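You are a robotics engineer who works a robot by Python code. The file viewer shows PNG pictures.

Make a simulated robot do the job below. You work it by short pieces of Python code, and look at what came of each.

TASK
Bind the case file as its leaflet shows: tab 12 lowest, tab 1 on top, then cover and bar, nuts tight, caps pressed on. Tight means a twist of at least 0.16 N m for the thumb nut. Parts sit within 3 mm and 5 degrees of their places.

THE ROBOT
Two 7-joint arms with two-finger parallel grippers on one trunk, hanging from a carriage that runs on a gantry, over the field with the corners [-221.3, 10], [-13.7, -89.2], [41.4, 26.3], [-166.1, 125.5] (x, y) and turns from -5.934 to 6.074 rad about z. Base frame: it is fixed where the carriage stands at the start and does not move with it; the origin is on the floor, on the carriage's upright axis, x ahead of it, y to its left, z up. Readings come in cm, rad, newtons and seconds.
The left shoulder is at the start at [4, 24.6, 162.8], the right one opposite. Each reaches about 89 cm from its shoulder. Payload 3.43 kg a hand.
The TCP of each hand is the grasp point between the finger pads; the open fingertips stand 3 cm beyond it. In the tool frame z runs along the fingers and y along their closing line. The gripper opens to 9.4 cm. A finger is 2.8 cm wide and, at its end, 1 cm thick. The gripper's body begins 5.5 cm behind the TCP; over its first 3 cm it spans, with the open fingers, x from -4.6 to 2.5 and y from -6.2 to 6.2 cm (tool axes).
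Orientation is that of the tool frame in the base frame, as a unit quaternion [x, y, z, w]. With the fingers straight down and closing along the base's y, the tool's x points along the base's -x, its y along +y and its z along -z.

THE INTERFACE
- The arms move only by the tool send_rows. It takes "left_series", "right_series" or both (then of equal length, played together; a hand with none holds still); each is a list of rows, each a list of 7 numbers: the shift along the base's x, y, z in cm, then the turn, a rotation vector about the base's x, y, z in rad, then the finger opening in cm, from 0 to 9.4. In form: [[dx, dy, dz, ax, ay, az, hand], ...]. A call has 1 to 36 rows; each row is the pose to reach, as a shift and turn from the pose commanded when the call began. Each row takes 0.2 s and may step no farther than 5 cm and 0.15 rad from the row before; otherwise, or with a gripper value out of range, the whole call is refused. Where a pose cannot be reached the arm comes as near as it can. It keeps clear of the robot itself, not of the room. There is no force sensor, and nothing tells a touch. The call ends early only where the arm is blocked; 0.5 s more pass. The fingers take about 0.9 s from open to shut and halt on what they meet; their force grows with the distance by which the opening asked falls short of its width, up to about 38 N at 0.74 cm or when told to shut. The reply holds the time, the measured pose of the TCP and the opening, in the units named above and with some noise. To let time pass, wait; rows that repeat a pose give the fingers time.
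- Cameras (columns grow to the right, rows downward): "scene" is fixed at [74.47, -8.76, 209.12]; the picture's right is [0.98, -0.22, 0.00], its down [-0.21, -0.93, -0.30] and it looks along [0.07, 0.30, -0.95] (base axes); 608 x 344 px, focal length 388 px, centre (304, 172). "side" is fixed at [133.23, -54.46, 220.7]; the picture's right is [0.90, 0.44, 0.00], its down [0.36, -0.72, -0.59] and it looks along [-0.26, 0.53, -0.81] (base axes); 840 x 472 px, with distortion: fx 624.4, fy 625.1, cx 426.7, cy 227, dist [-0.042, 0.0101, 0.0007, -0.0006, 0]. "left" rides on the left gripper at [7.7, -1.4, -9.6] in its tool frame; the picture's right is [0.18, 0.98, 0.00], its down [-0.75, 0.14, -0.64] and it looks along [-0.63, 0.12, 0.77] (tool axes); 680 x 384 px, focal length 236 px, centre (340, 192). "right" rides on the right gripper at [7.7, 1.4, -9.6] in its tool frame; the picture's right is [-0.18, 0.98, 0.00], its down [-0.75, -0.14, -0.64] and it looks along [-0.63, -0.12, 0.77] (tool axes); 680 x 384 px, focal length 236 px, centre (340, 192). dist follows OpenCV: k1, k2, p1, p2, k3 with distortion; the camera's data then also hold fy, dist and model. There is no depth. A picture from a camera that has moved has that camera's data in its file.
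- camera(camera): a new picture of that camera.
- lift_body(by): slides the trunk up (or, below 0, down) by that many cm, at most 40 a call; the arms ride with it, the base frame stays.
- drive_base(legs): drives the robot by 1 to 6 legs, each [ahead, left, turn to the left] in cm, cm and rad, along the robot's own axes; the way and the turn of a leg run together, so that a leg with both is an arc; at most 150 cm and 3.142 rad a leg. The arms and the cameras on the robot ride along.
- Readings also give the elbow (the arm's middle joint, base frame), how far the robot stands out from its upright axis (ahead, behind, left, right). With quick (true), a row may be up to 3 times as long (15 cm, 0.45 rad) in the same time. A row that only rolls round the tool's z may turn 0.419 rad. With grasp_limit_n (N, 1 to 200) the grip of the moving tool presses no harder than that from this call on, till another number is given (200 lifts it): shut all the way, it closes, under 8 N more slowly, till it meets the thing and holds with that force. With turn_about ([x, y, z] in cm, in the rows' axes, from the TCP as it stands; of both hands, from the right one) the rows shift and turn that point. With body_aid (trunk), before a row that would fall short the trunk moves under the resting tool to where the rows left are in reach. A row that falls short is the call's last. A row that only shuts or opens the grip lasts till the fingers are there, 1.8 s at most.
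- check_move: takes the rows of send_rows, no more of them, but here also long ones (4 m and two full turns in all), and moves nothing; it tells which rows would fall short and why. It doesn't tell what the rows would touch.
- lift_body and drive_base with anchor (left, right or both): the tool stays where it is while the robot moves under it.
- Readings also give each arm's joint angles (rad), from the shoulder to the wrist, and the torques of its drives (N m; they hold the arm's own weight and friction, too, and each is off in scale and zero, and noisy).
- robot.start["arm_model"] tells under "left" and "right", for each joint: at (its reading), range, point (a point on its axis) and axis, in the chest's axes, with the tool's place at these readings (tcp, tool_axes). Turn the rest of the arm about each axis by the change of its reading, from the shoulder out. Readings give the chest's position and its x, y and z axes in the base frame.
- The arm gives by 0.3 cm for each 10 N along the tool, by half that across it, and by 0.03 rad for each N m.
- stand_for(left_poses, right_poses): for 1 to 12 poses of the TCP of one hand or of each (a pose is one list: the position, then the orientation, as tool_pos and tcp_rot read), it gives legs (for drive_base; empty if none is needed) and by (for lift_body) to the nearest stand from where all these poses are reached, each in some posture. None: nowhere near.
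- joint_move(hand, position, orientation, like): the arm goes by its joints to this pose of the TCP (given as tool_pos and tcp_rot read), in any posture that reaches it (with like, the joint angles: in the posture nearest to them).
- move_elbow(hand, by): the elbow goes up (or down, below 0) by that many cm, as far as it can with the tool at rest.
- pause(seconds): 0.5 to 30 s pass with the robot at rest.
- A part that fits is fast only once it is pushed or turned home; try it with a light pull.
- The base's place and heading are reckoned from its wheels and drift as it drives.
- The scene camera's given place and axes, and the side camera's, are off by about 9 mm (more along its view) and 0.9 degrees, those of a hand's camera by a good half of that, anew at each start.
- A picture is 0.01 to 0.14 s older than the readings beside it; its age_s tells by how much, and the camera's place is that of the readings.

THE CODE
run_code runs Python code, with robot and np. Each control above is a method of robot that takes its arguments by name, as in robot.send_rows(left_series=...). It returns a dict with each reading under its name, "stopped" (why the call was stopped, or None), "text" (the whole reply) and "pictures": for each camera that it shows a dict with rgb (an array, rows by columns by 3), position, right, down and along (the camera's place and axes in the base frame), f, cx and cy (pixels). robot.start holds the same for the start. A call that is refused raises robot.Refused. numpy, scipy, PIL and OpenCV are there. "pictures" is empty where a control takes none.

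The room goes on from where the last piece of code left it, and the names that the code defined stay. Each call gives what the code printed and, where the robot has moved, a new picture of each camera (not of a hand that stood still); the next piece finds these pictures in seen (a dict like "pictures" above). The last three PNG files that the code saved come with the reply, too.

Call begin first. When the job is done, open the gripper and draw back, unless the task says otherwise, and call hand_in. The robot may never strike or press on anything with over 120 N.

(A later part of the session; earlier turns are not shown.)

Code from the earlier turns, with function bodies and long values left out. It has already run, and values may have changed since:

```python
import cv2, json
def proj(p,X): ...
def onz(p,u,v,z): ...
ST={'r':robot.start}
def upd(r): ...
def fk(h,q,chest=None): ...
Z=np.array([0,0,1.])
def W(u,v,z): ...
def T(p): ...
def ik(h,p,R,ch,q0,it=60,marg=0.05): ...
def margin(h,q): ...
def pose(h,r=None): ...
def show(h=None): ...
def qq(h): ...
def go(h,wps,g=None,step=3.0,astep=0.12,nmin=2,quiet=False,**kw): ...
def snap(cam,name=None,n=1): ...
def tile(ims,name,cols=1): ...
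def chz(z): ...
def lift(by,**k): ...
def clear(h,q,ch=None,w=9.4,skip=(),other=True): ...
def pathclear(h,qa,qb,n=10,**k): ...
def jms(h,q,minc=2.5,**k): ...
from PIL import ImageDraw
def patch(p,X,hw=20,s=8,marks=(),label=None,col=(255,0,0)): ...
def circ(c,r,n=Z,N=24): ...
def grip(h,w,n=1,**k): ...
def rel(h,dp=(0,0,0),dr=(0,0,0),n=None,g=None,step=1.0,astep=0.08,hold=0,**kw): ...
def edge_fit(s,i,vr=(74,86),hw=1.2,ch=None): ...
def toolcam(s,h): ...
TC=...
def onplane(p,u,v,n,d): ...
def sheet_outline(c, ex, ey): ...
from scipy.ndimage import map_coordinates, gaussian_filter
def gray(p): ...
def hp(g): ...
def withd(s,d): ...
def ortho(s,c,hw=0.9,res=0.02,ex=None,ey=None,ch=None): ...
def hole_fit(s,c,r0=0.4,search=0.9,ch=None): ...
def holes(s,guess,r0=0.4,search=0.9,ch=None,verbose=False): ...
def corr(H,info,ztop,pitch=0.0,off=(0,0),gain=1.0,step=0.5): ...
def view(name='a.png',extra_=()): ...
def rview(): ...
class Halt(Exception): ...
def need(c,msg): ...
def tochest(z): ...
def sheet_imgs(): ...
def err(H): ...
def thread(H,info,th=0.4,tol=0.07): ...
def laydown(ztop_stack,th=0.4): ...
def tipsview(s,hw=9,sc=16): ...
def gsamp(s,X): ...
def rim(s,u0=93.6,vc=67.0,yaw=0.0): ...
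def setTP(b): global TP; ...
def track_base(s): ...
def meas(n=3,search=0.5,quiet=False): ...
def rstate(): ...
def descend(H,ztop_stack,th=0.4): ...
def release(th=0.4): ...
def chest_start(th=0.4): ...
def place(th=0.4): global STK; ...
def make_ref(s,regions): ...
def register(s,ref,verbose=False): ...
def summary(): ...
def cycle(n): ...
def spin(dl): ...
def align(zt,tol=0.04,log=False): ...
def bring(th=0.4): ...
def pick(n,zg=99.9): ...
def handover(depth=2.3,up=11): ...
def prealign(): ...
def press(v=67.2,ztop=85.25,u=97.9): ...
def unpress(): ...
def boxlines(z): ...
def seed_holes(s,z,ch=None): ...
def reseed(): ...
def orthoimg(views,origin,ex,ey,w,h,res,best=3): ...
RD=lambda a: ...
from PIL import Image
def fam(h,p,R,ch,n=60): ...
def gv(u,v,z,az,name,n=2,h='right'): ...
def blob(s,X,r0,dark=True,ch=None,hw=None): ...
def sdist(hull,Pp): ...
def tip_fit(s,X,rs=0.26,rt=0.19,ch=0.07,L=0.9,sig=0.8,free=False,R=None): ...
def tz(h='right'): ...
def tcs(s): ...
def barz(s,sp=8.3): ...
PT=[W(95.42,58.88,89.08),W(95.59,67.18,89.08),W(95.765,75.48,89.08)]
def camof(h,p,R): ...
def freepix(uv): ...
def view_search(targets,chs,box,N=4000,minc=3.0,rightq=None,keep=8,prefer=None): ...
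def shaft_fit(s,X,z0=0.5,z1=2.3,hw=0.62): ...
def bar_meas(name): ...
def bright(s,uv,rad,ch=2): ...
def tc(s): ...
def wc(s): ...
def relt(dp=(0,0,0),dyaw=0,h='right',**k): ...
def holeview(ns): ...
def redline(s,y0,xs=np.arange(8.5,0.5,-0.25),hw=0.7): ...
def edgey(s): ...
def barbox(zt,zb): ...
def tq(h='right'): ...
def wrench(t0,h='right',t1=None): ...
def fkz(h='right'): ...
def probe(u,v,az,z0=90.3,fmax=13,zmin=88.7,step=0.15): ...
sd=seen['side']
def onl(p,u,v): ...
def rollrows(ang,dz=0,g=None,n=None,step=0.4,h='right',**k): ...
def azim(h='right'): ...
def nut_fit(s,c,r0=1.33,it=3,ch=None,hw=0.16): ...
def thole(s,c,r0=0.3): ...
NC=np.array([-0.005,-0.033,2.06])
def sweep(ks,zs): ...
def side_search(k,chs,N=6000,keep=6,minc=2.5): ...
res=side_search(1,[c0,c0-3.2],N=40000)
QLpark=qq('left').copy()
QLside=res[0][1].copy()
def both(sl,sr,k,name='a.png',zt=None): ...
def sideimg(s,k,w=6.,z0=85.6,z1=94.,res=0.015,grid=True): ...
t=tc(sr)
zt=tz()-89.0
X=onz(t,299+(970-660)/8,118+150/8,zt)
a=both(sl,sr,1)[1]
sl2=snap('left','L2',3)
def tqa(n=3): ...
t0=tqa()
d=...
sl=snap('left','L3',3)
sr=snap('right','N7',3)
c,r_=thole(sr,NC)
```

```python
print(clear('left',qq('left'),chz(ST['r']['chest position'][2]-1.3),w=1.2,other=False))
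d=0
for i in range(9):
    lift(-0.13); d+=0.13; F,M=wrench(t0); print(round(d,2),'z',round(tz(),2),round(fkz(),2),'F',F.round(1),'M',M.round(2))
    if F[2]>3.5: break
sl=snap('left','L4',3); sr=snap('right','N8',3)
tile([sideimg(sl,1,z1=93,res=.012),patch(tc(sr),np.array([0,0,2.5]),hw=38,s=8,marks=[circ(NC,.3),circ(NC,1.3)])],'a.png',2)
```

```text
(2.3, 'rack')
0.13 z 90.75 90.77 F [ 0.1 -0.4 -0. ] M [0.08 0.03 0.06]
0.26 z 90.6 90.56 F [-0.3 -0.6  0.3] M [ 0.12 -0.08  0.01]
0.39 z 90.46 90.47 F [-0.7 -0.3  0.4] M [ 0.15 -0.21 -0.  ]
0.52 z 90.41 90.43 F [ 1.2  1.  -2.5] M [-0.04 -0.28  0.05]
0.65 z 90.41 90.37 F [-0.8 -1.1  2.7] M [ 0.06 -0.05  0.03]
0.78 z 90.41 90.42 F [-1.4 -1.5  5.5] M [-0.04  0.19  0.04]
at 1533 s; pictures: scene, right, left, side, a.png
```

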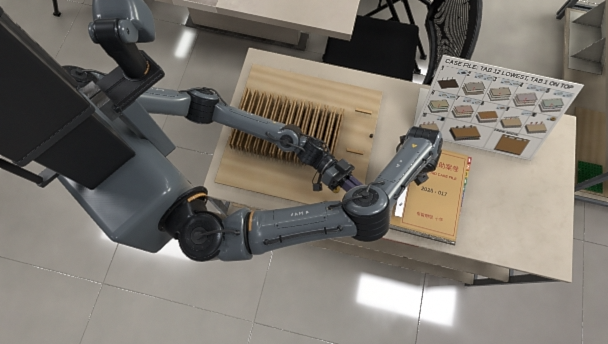

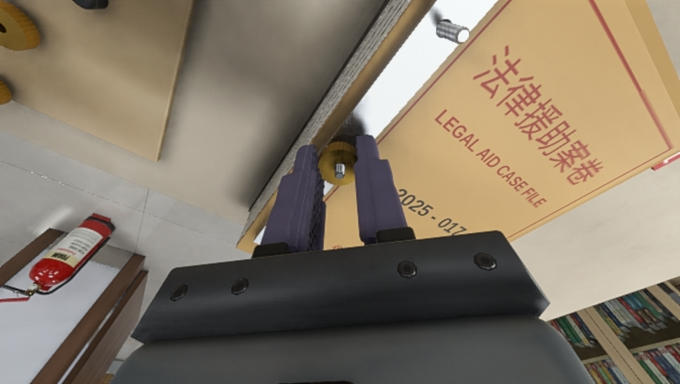

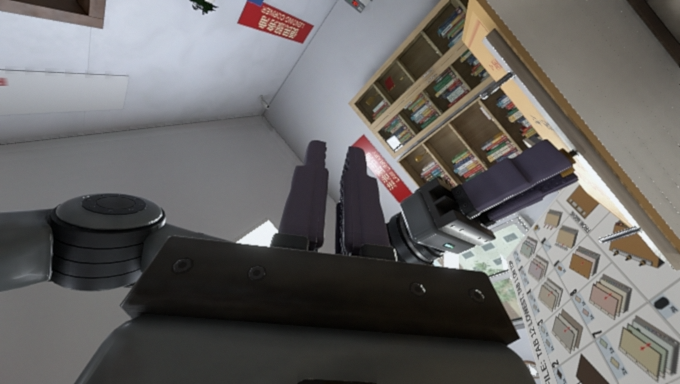

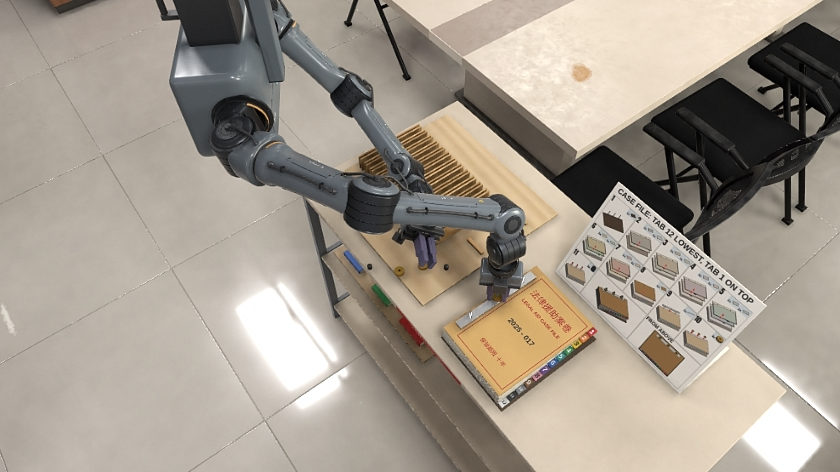

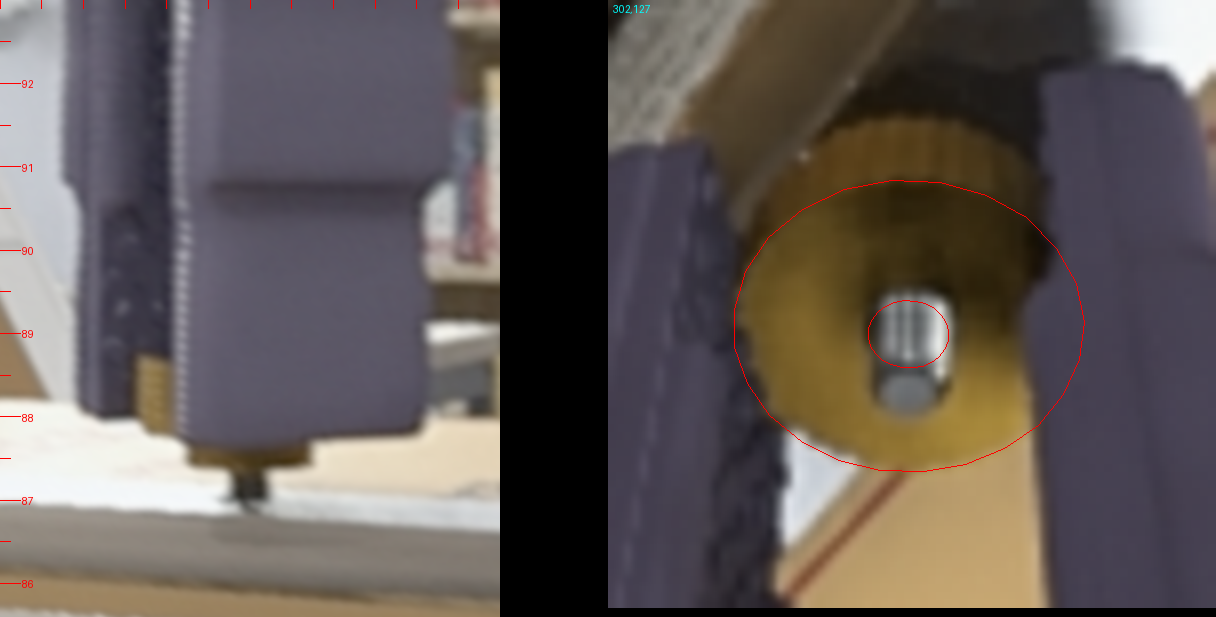

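```python
def st(tag=''):
    F,M=wrench(t0); print(tag,'az',round(azim()),'p',T(pose('right')[0]).round(2),'fkz',round(fkz(),2),'F',F.round(1),'t7',round(tq()[6],2),'q7',round(qq('right')[6],2),'w',ST['r']['right_width'],'ch',ST['r']['chest position'][2])
st()
for i in range(6):
    rollrows(-0.8,step=0.27); st(i)
    if abs(tq()[6])>0.15 or not ST['ok']: break
sl=snap('left','L5',3); sr=snap('right','N9',3)
tile([sideimg(sl,1,z1=93,res=.012),patch(tc(sr),np.array([0,0,2.5]),hw=38,s=8,marks=[circ(NC,.3),circ(NC,1.3)])],'a.png',2)
```

```text
az 135 p [95.5  67.33 90.41] fkz 90.37 F [-1.3 -1.3  5.3] t7 0.0 q7 -2.53 w 2.36 ch 123.98
0 az 89 p [95.44 67.22 90.27] fkz 90.38 F [4.  4.1 1.8] t7 0.0 q7 -1.82 w 2.36 ch 123.98
1 az 44 p [95.5  67.2  90.25] fkz 90.42 F [6.3 3.8 3.2] t7 0.03 q7 -1.09 w 2.36 ch 123.98
2 az -3 p [95.64 67.17 90.22] fkz 90.31 F [6.5 2.  2.6] t7 0.04 q7 -0.27 w 2.36 ch 123.72
3 az -48 p [95.54 67.14 90.22] fkz 90.37 F [8.  3.8 0.3] t7 0.05 q7 0.51 w 2.36 ch 123.69
4 az -94 p [95.57 67.09 90.33] fkz 90.23 F [6.7 3.6 1.6] t7 0.01 q7 1.28 w 2.36 ch 125.05
5 az -140 p [95.53 67.12 90.31] fkz 90.31 F [ 2.8 -0.4  3.6] t7 0.0 q7 2.12 w 2.36 ch 125.06
at 1540 s; pictures: scene, right, side, a.png
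```

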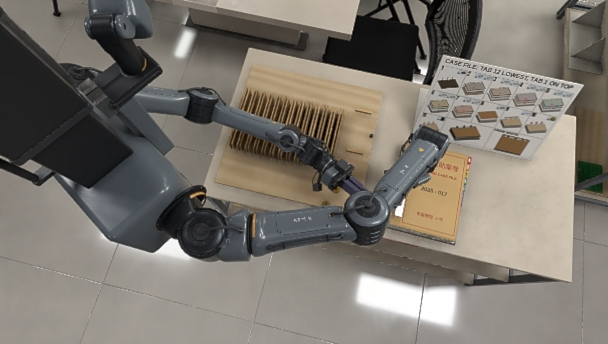

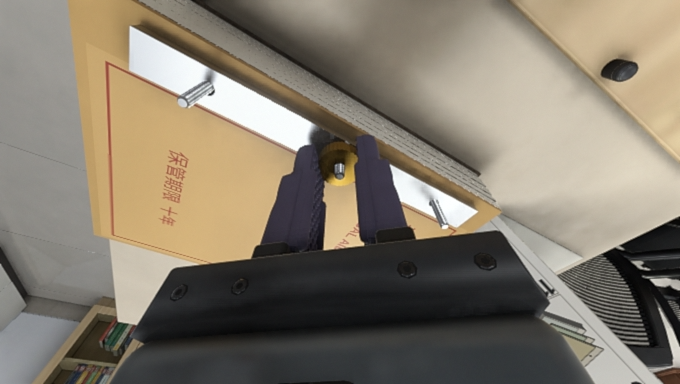

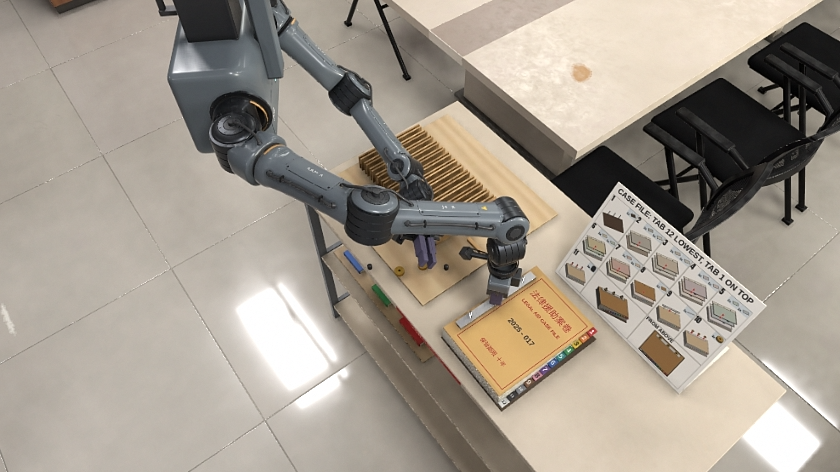

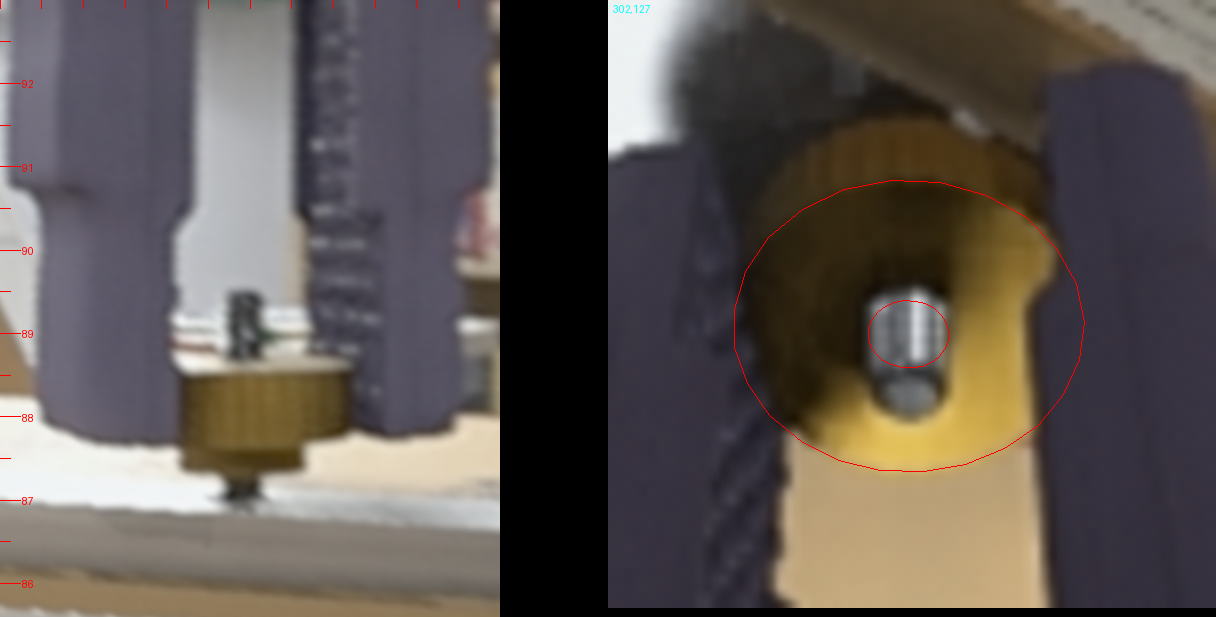

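```python
def nut_rim(s,z=2.06):
    """nut's centre in the tool frame from the post and rim, for a nut on a post"""
    c,R_=nut_fit(tc(s),(0,-0.03,z),r0=1.3,hw=0.25); return c,R_
def back(to=138):
    grip('right',3.7)
    a=azim(); a=a-360 if qq('right')[6]>1.5 and a>0 else a
    rollrows(np.radians(to-a)); need(ST['ok'],'roll back')
def stroke(total=4.9,n=4,dz=-0.07,lim=15,tmax=0.14):
    global t0
    t0=tqa(1); grip('right',0,grasp_limit_n=lim); st('shut')
    for i in range(n):
        rollrows(-total/n,dz=dz/n,step=0.31); st(i); need(ST['ok'],'roll')
        if abs(tq()[6])>tmax: return True
    return False
back(); sr=snap('right','N10',2); sl=snap('left','L6',2); print(nut_rim(sr)); show('right')
tile([sideimg(sl,1,z1=93,res=.012),patch(tc(sr),np.array([0,0,2.5]),hw=38,s=8,marks=[circ(NC,.3),circ(NC,1.3)])],'a.png',2)
```

```text
(array([-0.065, -0.032,  2.06 ]), np.float64(1.2779491675528316))
right p [95.53  67.259 90.26 ] z [ 0.002  0.002 -1.   ] y [0.671 0.741 0.003] w 3.77 q [1.721, 0.726, -2.26, 1.042, -1.098, 0.382, -2.576] elb [ 80.75   44.543 127.12 ]
chest z 125.08 t 1545.3
at 1545 s; pictures: scene, right, side, a.png
```

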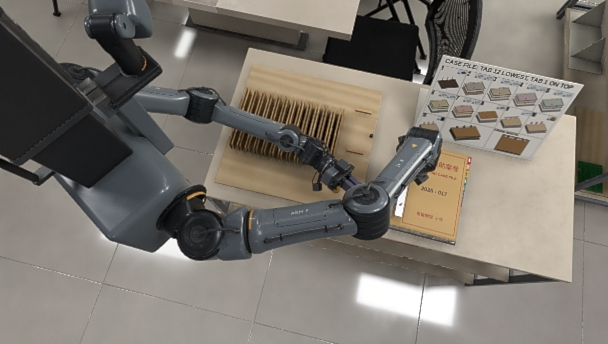

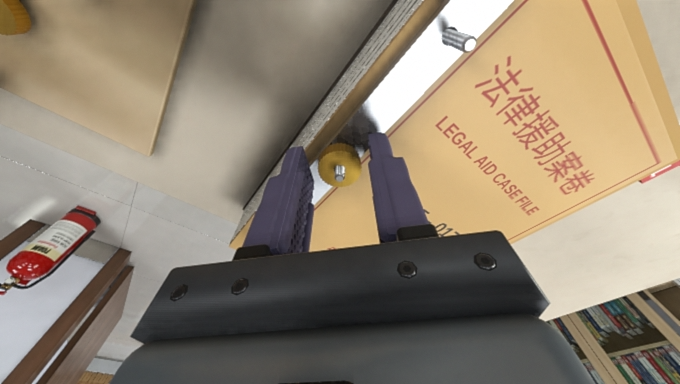

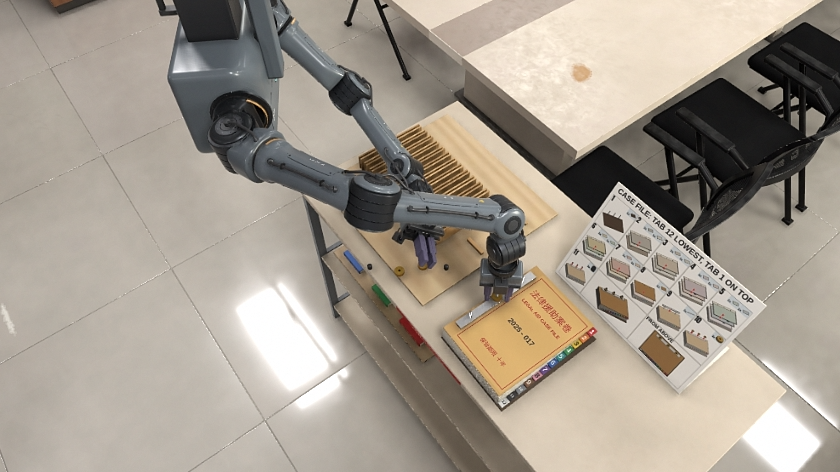

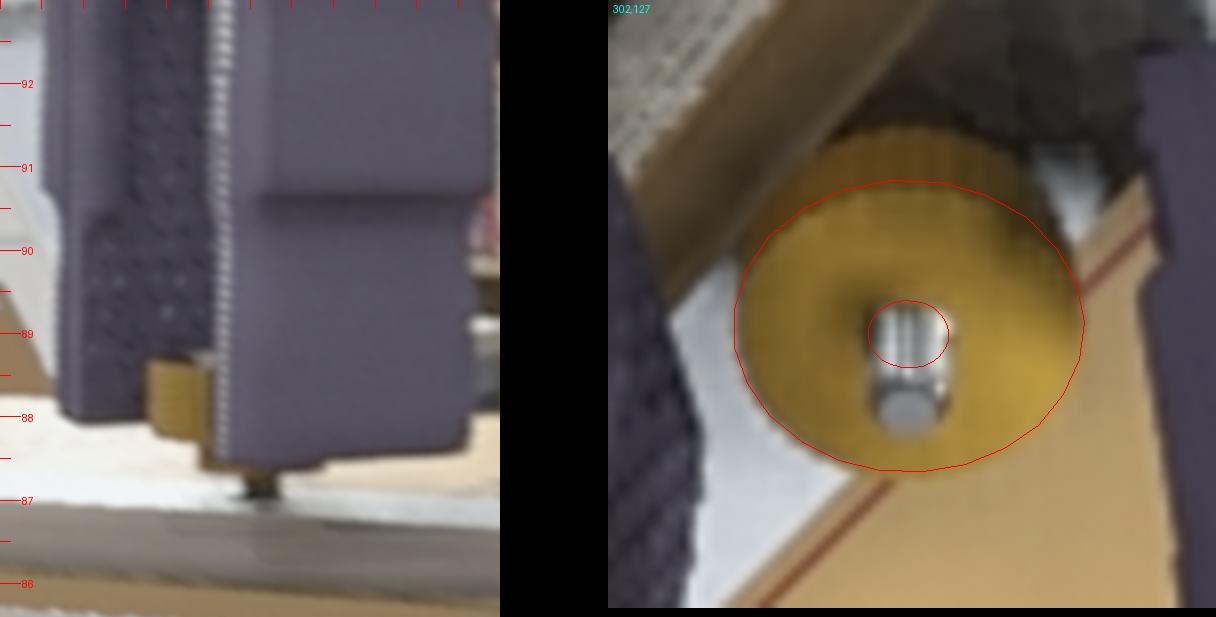

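```python
ims=[]
for j in range(2):
    if j: back()
    tight=stroke(dz=-0.06)
    sl=snap('left',f'L7{j}',2); ims.append(sideimg(sl,1,z0=85.6,z1=90.5,w=5,res=.008))
    if tight: break
tile(ims,'a.png',2)
```

```text
shut az 138 p [95.53 67.25 90.25] fkz 90.2 F [ 0.7 -0.1 -0.2] t7 0.03 q7 -2.58 w 2.44 ch 125.08
0 az 67 p [95.65 67.31 90.24] fkz 90.11 F [ 7.5  6.5 -1.9] t7 0.07 q7 -1.48 w 2.36 ch 125.08
1 az -3 p [95.79 67.2  90.08] fkz 90.17 F [ 6.9  2.9 -2.9] t7 -0.03 q7 -0.27 w 2.36 ch 124.67
2 az -73 p [95.5  66.93 90.15] fkz 90.1 F [ 4.3 -1.6  1.9] t7 0.03 q7 0.92 w 2.36 ch 124.79
3 az -143 p [95.41 67.02 90.14] fkz 90.05 F [ 2.7 -1.  -0.7] t7 -0.05 q7 2.17 w 2.36 ch 125.14
shut az 138 p [95.36 67.27 90.04] fkz 90.14 F [-0.7 -0.3  0.4] t7 0.0 q7 -2.58 w 2.47 ch 125.19
0 az 67 p [95.53 67.26 90.06] fkz 90.15 F [ 5.6  4.5 -4.7] t7 -0.04 q7 -1.48 w 2.41 ch 125.19
1 az -2 p [95.51 67.25 90.06] fkz 90.06 F [ 3.5  3.  -1.2] t7 -0.01 q7 -0.3 w 2.35 ch 124.88
2 az -72 p [95.54 67.27 90.04] fkz 90.16 F [ 4.7  3.5 -1.3] t7 -0.01 q7 0.92 w 2.35 ch 125.1
3 az -143 p [95.55 67.26 90.02] fkz 90.18 F [ 5.8  2.3 -2.9] t7 -0.03 q7 2.17 w 2.35 ch 125.11
at 1564 s; pictures: scene, right, side, a.png
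```

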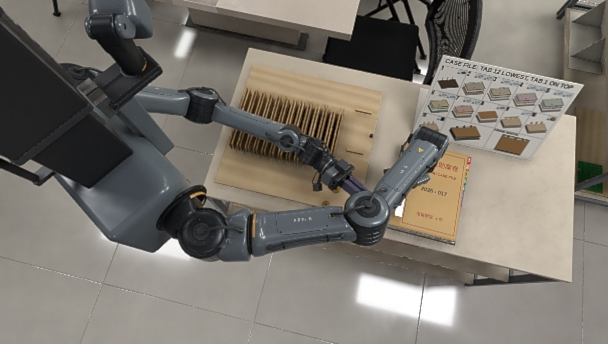

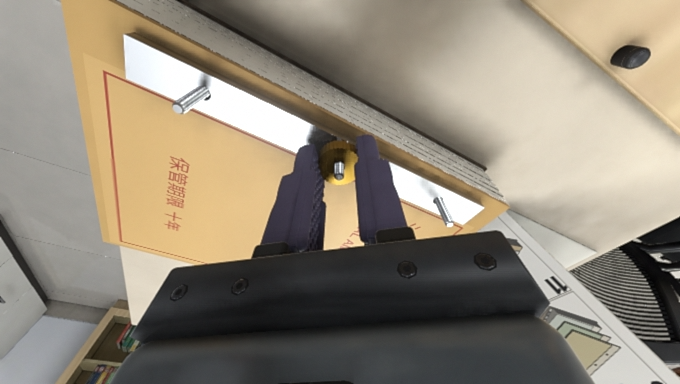

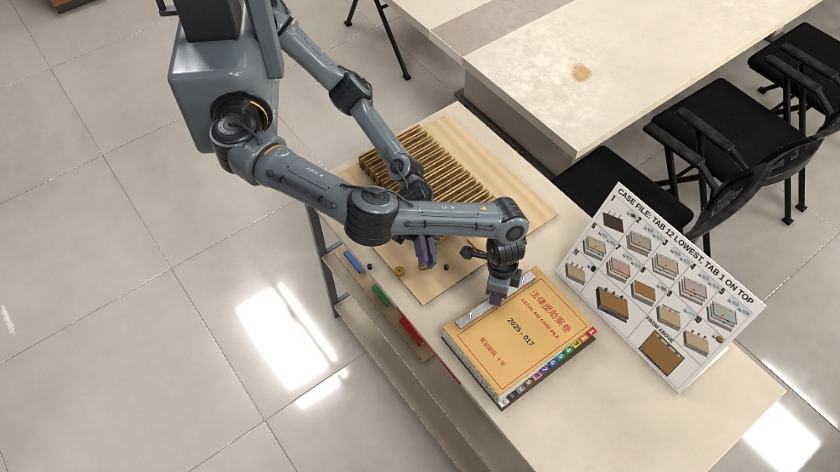

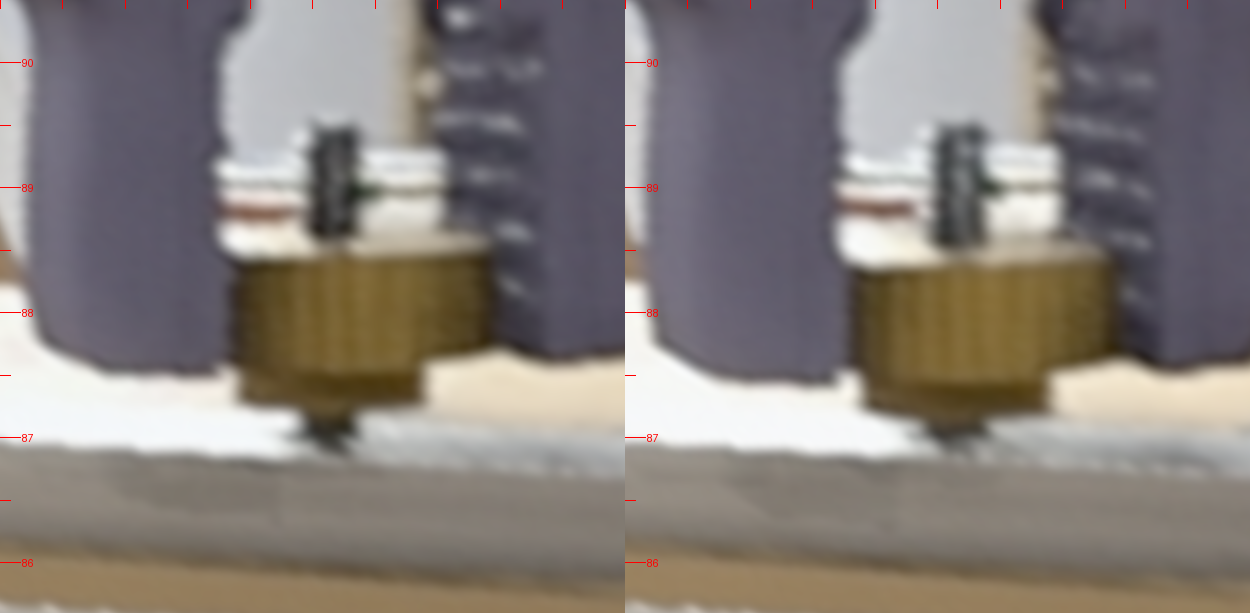

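```python
def centre(zn,tol=0.07):
    """bring the tool axis on the nut; zn = nut top (world z)"""
    for it in range(3):
        sr=snap('right',None,2); c,R_=nut_rim(sr,tz()-zn); e=c[:2]-NC[:2]; print('  centre',e.round(2),round(R_,3),T(pose('right')[0]).round(2))
        if np.linalg.norm(e)<tol or np.linalg.norm(e)>0.6: break
        relt((*(e*0.7),0),n=2)
    return sr
ims=[]; zn=90.26-2.06+0.1-0.14
for j in range(3):
    back(); centre(zn)
    tight=stroke(dz=-0.06); zn-=0.07
    sl=snap('left',f'L8{j}',2); ims.append(sideimg(sl,1,z0=85.6,z1=90.5,w=5,res=.008))
    if tight: break
tile(ims,'a.png',3)
```

```text
centre [0.18 0.  ] 1.253 [95.59 67.2  90.1 ]
  centre [-0.09 -0.04] 1.265 [95.26 67.38 90.01]
  centre [-0.    0.04] 1.274 [95.46 67.29 90.16]
shut az 138 p [95.46 67.3  90.15] fkz 89.98 F [-0.6 -0.5  0.1] t7 0.01 q7 -2.6 w 2.48 ch 125.23
0 az 68 p [95.55 67.24 89.99] fkz 90.17 F [ 8.1  5.3 -3.4] t7 0.04 q7 -1.5 w 2.47 ch 125.43
1 az -2 p [95.6  67.15 90.05] fkz 90.01 F [ 4.4  1.6 -2.2] t7 -0.03 q7 -0.27 w 2.33 ch 125.0
2 az -73 p [95.55 67.12 90.03] fkz 89.97 F [ 5.9  0.9 -2.3] t7 0.04 q7 0.95 w 2.33 ch 125.01
3 az -143 p [95.47 67.11 90.06] fkz 89.98 F [ 4.2  1.4 -2.4] t7 0.01 q7 2.15 w 2.33 ch 125.02
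  centre [ 0.16 -0.01] 1.255 [95.49 67.23 89.94]
  centre [-0.1   0.06] 1.27 [95.18 67.2  90.02]
  centre [0.06 0.  ] 1.255 [95.53 67.3  89.86]
shut az 138 p [95.51 67.27 89.86] fkz 89.84 F [-2.7 -1.5  1.7] t7 -0.06 q7 -2.59 w 2.48 ch 124.98
0 az 68 p [95.63 67.32 89.81] fkz 89.77 F [ 5.   2.  -6.5] t7 0.01 q7 -1.5 w 2.39 ch 124.98
1 az -2 p [95.67 67.07 89.89] fkz 90.13 F [ 8.7  2.2 -7.8] t7 0.03 q7 -0.29 w 2.33 ch 125.33
2 az -73 p [95.53 67.05 89.93] fkz 90.06 F [ 6.3 -0.7 -6.1] t7 0.06 q7 0.95 w 2.33 ch 125.09
3 az -143 p [95.33 67.04 89.93] fkz 89.92 F [ 2.7 -3.1 -1.1] t7 -0.03 q7 2.18 w 2.33 ch 124.89
  centre [ 0.04 -0.05] 1.261 [95.37 67.19 90.02]
shut az 138 p [95.43 67.35 90.04] fkz 90.05 F [-2.8 -3.1  2.7] t7 -0.04 q7 -2.58 w 2.48 ch 125.01
0 az 68 p [95.58 67.47 89.94] fkz 90.01 F [ 4.9  3.  -2.4] t7 0.03 q7 -1.49 w 2.37 ch 125.01
1 az -2 p [95.4  67.19 89.97] fkz 89.96 F [ 6.   0.8 -1.9] t7 0.18 q7 -0.28 w 2.41 ch 125.01
at 1604 s; pictures: scene, right, side, a.png
```

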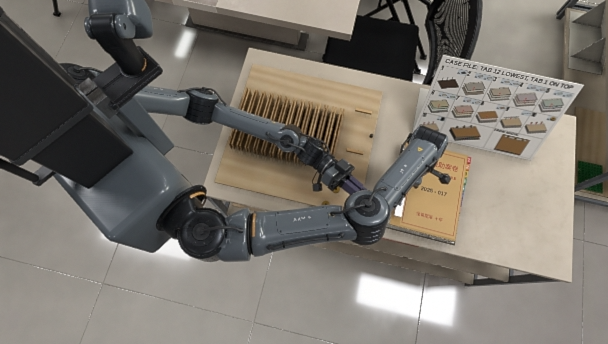

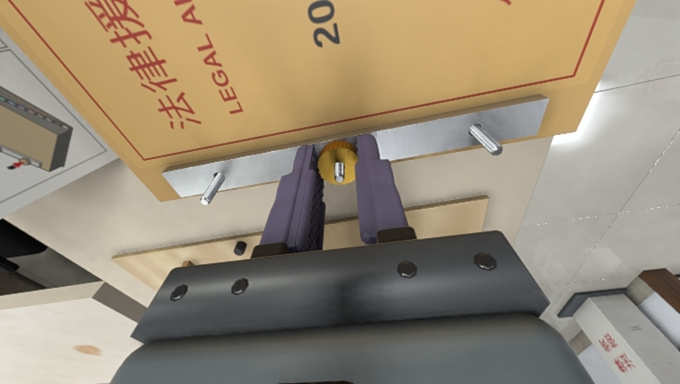

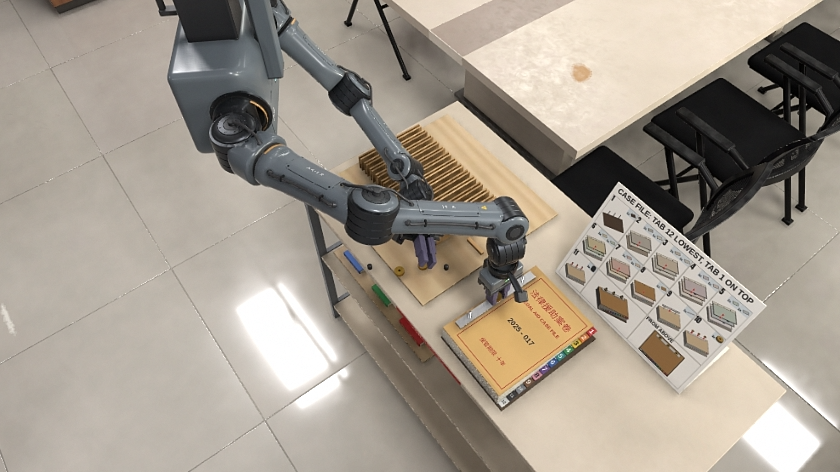

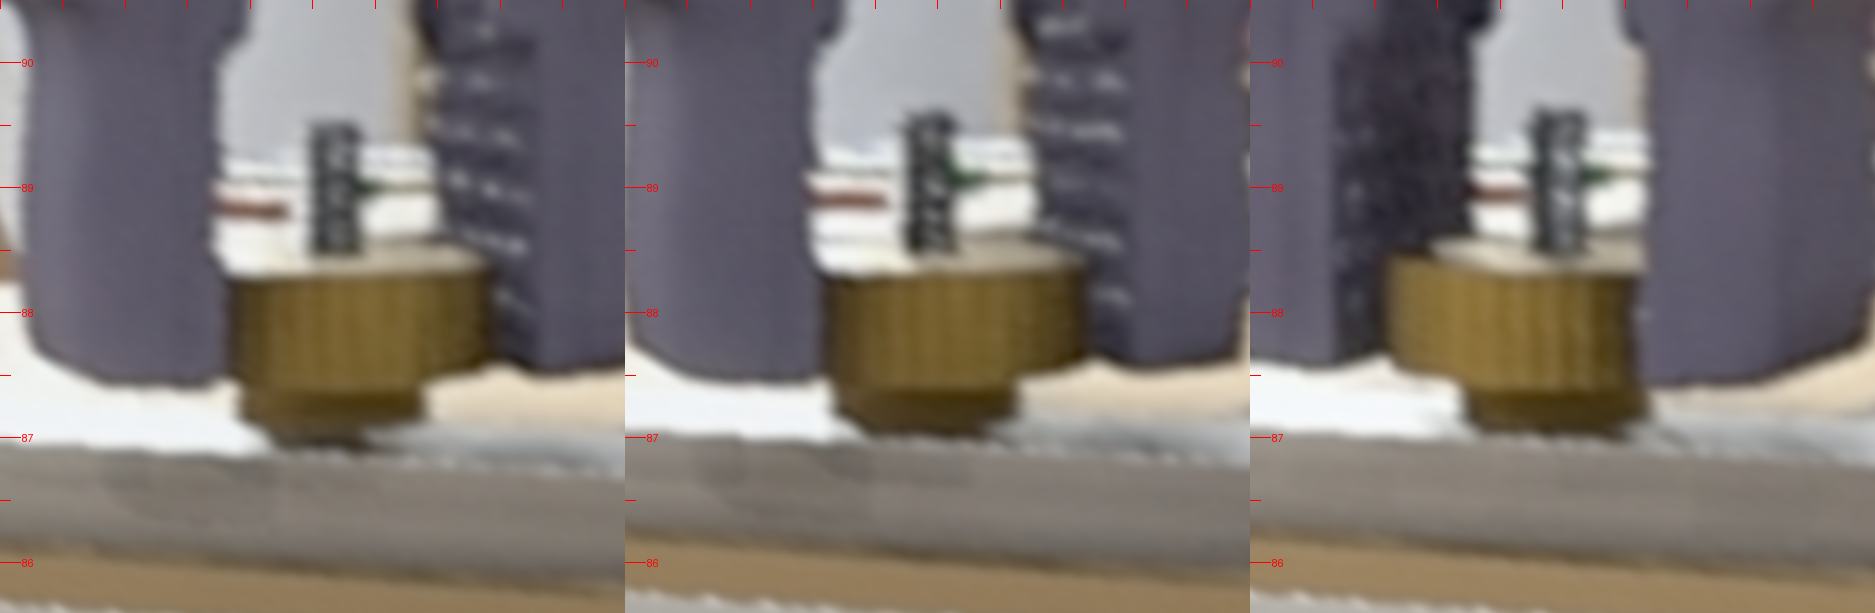

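```python
def sidepic(n=2):
    return np.mean([robot.camera(camera='side')['pictures']['side']['rgb'] for i in range(n)],0).astype(np.float32)
SREF=sidepic(3); SP=[(502,398),(586,336),(455,338)]
def moved(ref=None):
    ref=SREF if ref is None else ref; cur=sidepic(); out=[]
    for (x,y) in SP:
        a=ref[y-12:y+12,x-12:x+12]; b=cur[y-32:y+32,x-32:x+32]
        a=cv2.resize(a,None,fx=5,fy=5,interpolation=cv2.INTER_CUBIC); b=cv2.resize(b,None,fx=5,fy=5,interpolation=cv2.INTER_CUBIC)
        m=cv2.matchTemplate(b,a,cv2.TM_CCOEFF_NORMED); j,i=np.unravel_index(m.argmax(),m.shape)
        d=T(onz(sd,x+(i-100)/5,y+(j-100)/5,84))-T(onz(sd,x,y,84)); out.append([*d[:2].round(2),round(float(m.max()),2)])
    return np.array(out).tolist()
def t7(n=4):
    v=[upd(robot.pause(seconds=0.5))['right_joint torques'][6] for i in range(n)]; return round(float(np.mean(v)),3),v
print(t7())
for i in range(5):
    rollrows(-0.15,n=2); m,v=t7(3); print(i,round(azim()),m,v,ST['r']['right_width'],moved())
    sl=snap('left',f'L9{i}',1)
    if m>0.33: break
```

```text
(0.148, [0.17, 0.13, 0.14, 0.15])
0 -11 0.103 [0.13, 0.1, 0.08] 2.48 [[0.0, 0.0, 0.99], [0.0, 0.0, 1.0], [0.0, 0.0, 0.99]]
1 -19 0.013 [0.01, 0.02, 0.01] 2.52 [[0.0, 0.0, 0.99], [0.0, 0.0, 1.0], [0.0, 0.0, 0.98]]
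2 -28 0.027 [0.02, 0.01, 0.05] 2.51 [[0.0, 0.0, 0.99], [0.0, 0.0, 1.0], [-0.04, 0.03, 0.98]]
3 -37 -0.027 [-0.03, -0.02, -0.03] 2.37 [[0.0, 0.0, 0.99], [0.0, 0.0, 1.0], [-0.04, 0.03, 0.98]]
4 -45 0.147 [0.18, 0.16, 0.1] 2.38 [[0.0, 0.0, 0.99], [0.0, 0.0, 0.99], [0.03, 0.04, 0.98]]
at 1621 s; pictures: scene, right, side
```

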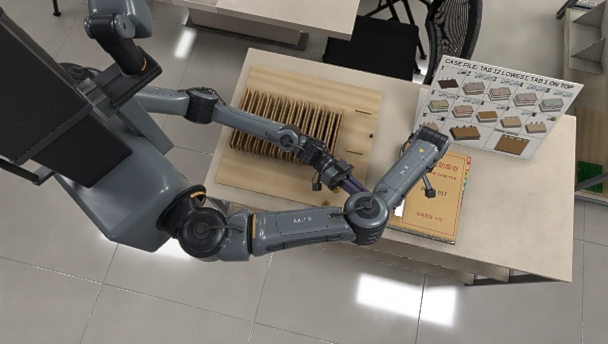

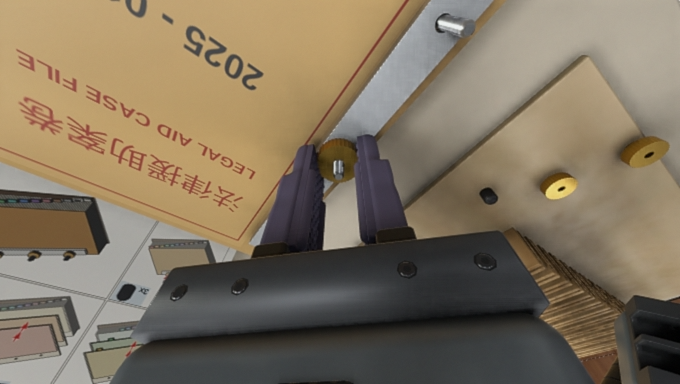

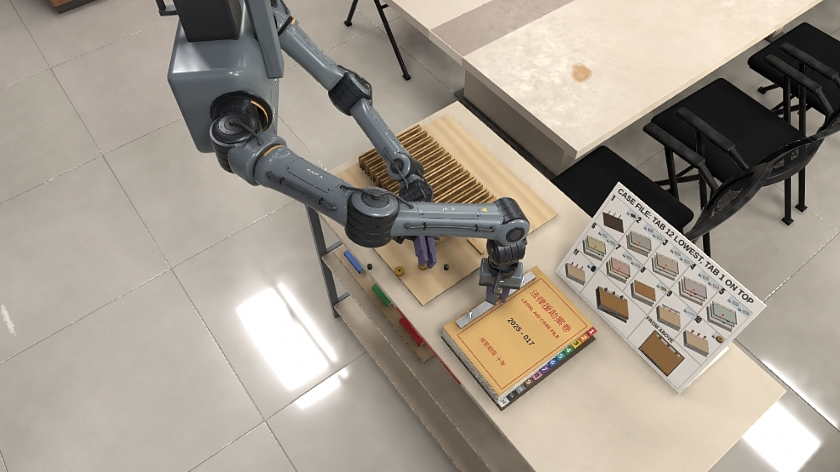

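```python
grip('right',0,grasp_limit_n=30); print(t7(3),ST['r']['right_width'])
for i in range(8):
    rollrows(-0.07,n=1); a=tq()[6]; m,v=t7(2); print(i,round(azim(),1),a,m,v,ST['r']['right_width'],moved())
    if m>0.33: break
```

```text
(0.133, [0.13, 0.15, 0.12]) 2.34
0 -48.4 0.24 0.245 [0.25, 0.24] 2.34 [[0.0, 0.0, 0.99], [0.0, 0.0, 0.99], [0.03, 0.04, 0.98]]
1 -52.5 0.35 0.34 [0.35, 0.33] 2.4 [[0.0, 0.0, 0.99], [0.0, 0.0, 0.99], [0.03, 0.04, 0.98]]
at 1626 s; pictures: scene, right, side
```

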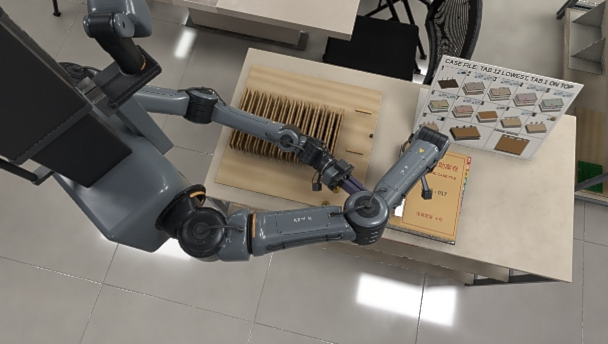

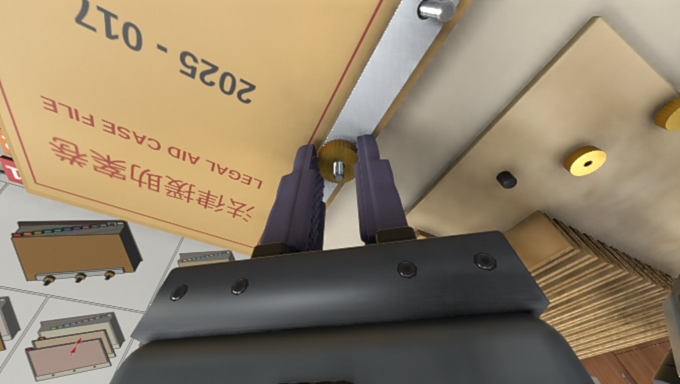

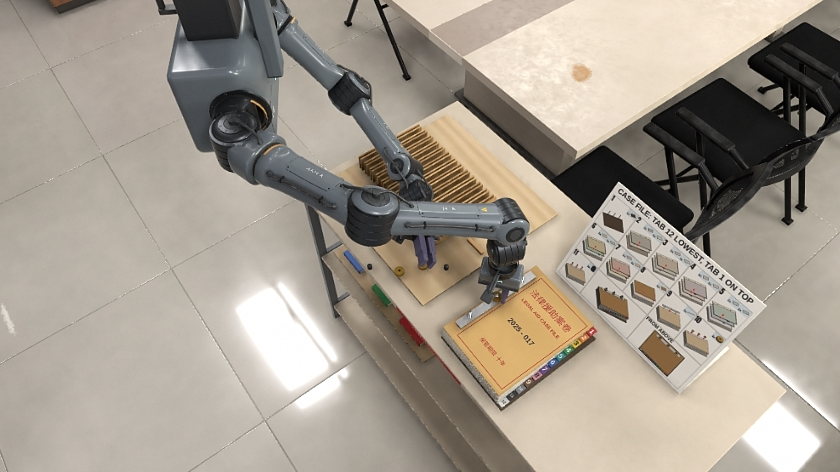

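```python
grip('right',3.8); print(t7(2))
lift(5.5); sl=snap('left','L10',3); sr=snap('right','N11',3)
tile([sideimg(sl,1,z0=85.6,z1=90.5,w=5,res=.008),patch(sr,PT[1]-1.0*Z,hw=38,s=8)],'a.png',2)
print(pathclear('left',qq('left'),QLpark,w=1.2))
ok=jms('left',QLpark,minc=3,w=1.2); show('left'); show('right')
```

```text
(-0.005, [-0.02, 0.01])
(5.6, 'rack')
left p [ 72.6    89.759 110.76 ] z [ 0.555  0.17  -0.814] y [ 0.347 -0.937  0.04 ] w 1.17 q [1.74, -0.112, -1.831, 0.963, -0.86, 0.054, -1.054] elb [ 29.477  81.821 134.91 ]
chest z 130.38 t 1634.4
right p [95.474 67.332 95.48 ] z [-0.003  0.003 -1.   ] y [-0.804 -0.594  0.001] w 3.79 q [1.571, 0.763, -1.915, 0.946, -1.286, 0.202, 0.602] elb [ 80.822  43.37  129.47 ]
chest z 130.38 t 1634.4
at 1634 s; pictures: scene, right, left, side, a.png
```

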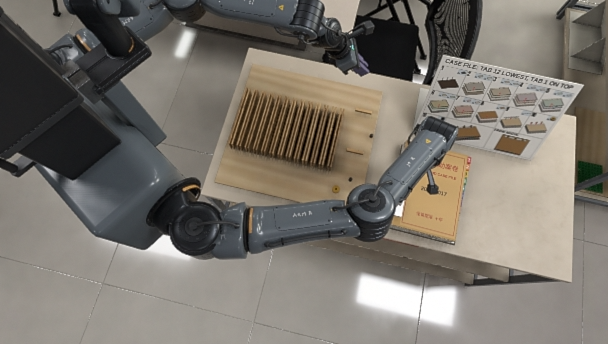

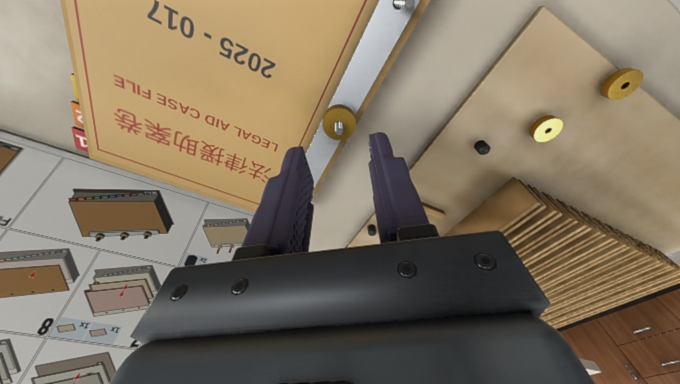

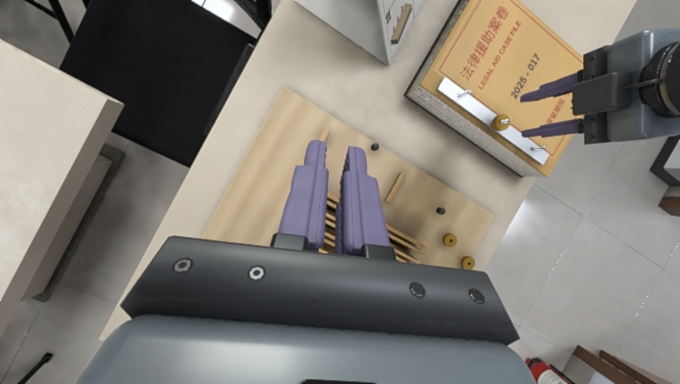

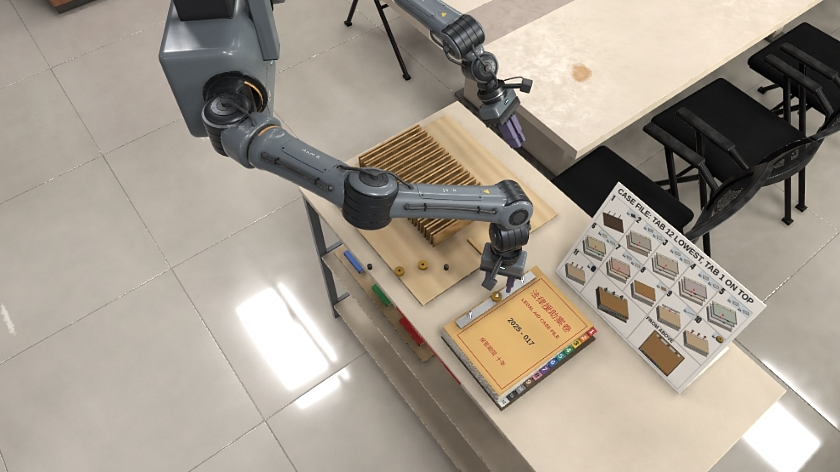

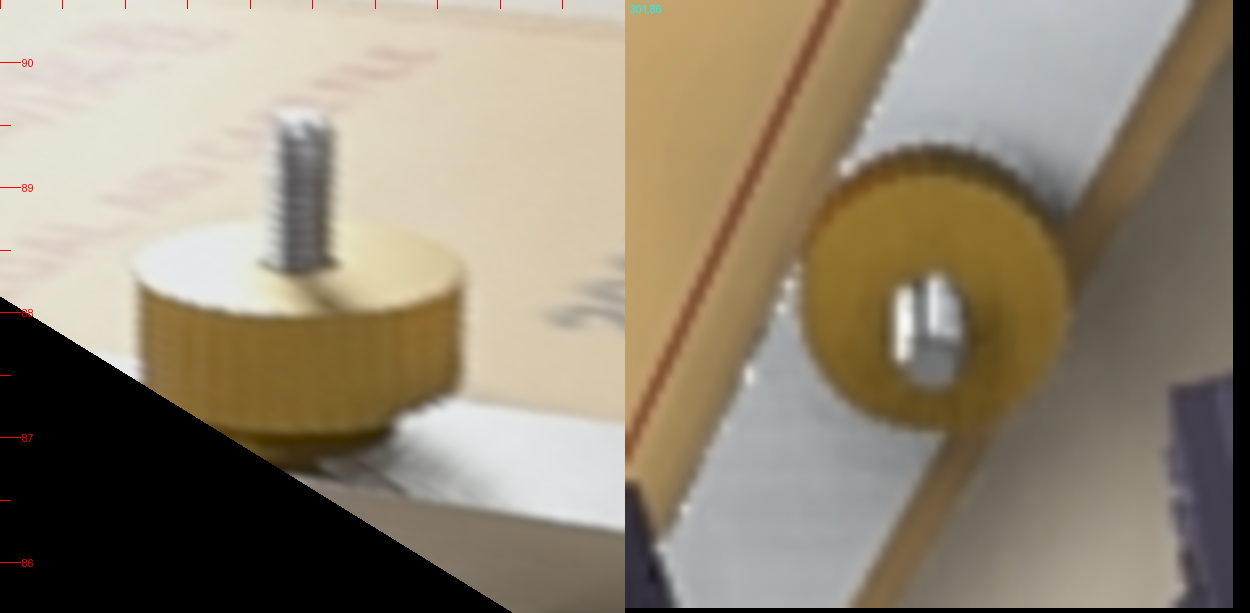

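```python
for nm,(u,v) in [('B',(73.7,60.7)),('C',(71.2,54.8)),('capC',(66,49.8))]:
    for c in (126,132,138):
        q,ok=ik('right',W(u,v,83.7),RD(-70),chz(c),qq('right'),150); print(nm,c,ok,q.round(2),round(margin('right',q),2),T(fk('right',q,chz(c))[2][3]).round(0),clear('right',q,chz(c),w=4,skip=('small','table')))
```

```text
B 126 True [ 1.36  0.99 -1.8   1.86 -1.21 -0.23  1.52] 0.26 [ 82.  36. 121.] (2.8, 'rack')
B 132 True [ 1.24  0.93 -1.83  1.73 -1.08 -0.27  1.44] 0.39 [ 82.  37. 124.] (2.8, 'rack')
B 138 True [ 1.14  0.85 -1.86  1.58 -0.95 -0.28  1.35] 0.52 [ 80.  38. 127.] (2.8, 'rack')
C 126 True [ 1.34  1.12 -1.84  2.06 -1.19 -0.31  1.57] 0.28 [ 83.  31. 121.] (6.2, 'rack')
C 132 True [ 1.22  1.06 -1.88  1.93 -1.04 -0.37  1.48] 0.43 [ 82.  32. 125.] (6.2, 'rack')
C 138 True [ 1.1   0.98 -1.9   1.77 -0.9  -0.38  1.38] 0.57 [ 81.  34. 128.] (6.2, 'rack')
capC 126 True [ 1.3   1.18 -1.89  2.27 -1.18 -0.44  1.7 ] 0.24 [ 82.  29. 121.] (10.7, 'rack')
capC 132 True [ 1.17  1.12 -1.93  2.12 -1.01 -0.51  1.57] 0.39 [ 82.  30. 124.] (10.7, 'rack')
capC 138 True [ 1.06  1.04 -1.96  1.96 -0.84 -0.53  1.45] 0.55 [ 81.  32. 127.] (10.7, 'rack')
at 1634 s; pictures: none, as the robot has not moved
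```

```python
def nutmeas(ztop,name=None):
    s=snap('right',name,3); zt=tz()-ztop
    c,r_=thole(s,(0,0,zt)); c2,R_=nut_fit(tc(s),c); cz=TC['right']['position'][2]
    print('  nut',c.round(3),round(r_,3),c2.round(3),round(R_,3),'z by size',round(cz+(zt-cz)*1.302/R_,2),T(pose('right')[0]).round(2))
    return s,c
def overnut(u,v,ztop,az):
    r=go('right',[(W(u,v,95),RD(az)),(W(u,v,ztop+6.5),RD(az))],g=4.0,step=2.5,astep=.14); need(ST['ok'],'m')
    s0,c=nutmeas(ztop); relt((*(c[:2]-NC[:2]),0),n=2)
    lift(ztop+4.2-tz())
    for it in range(3):
        s1,c=nutmeas(ztop); e=c[:2]-NC[:2]
        if abs(e[0])<0.06 and abs(e[1])<0.12: break
        relt((*(0.6*e),0),n=2)
    need(np.linalg.norm(e)<0.25,'not centred')
    lift(ztop+2.08-tz()); s2,c=nutmeas(ztop)
    tile([patch(tc(s),np.array([0,0,z]),hw=50,s=5,marks=[circ(np.array([*NC[:2],z]),1.3)]) for s,z in ((s0,6.5),(s1,4.2),(s2,2.08))],'a.png',3)
overnut(73.7,60.7,81.65,-75); show('right')
```

```text
nut [ 0.191 -0.757  6.6  ] 0.323 [ 0.261 -0.747  6.6  ] 1.32 z by size 6.38 [73.73 60.84 88.25]
  nut [ 0.099 -0.161  4.06 ] 0.32 [ 0.148 -0.143  4.06 ] 1.322 z by size 3.85 [74.35 60.88 85.71]
  nut [-0.002 -0.048  4.05 ] 0.322 [0.112 0.007 4.05 ] 1.4 z by size 3.09 [74.58 60.6  85.7 ]
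  nut [ 0.043 -0.071  2.   ] 0.317 [ 0.077 -0.064  2.   ] 1.333 z by size 1.73 [74.41 60.67 83.65]
right p [74.408 60.674 83.65 ] z [-0.002 -0.004 -1.   ] y [-0.964 -0.268  0.003] w 3.98 q [1.445, 0.974, -1.925, 1.84, -1.147, -0.185, 1.595] elb [ 82.272  36.173 122.67 ]
chest z 126.39 t 1642.7
at 1643 s; pictures: scene, right, left, side, a.png
```

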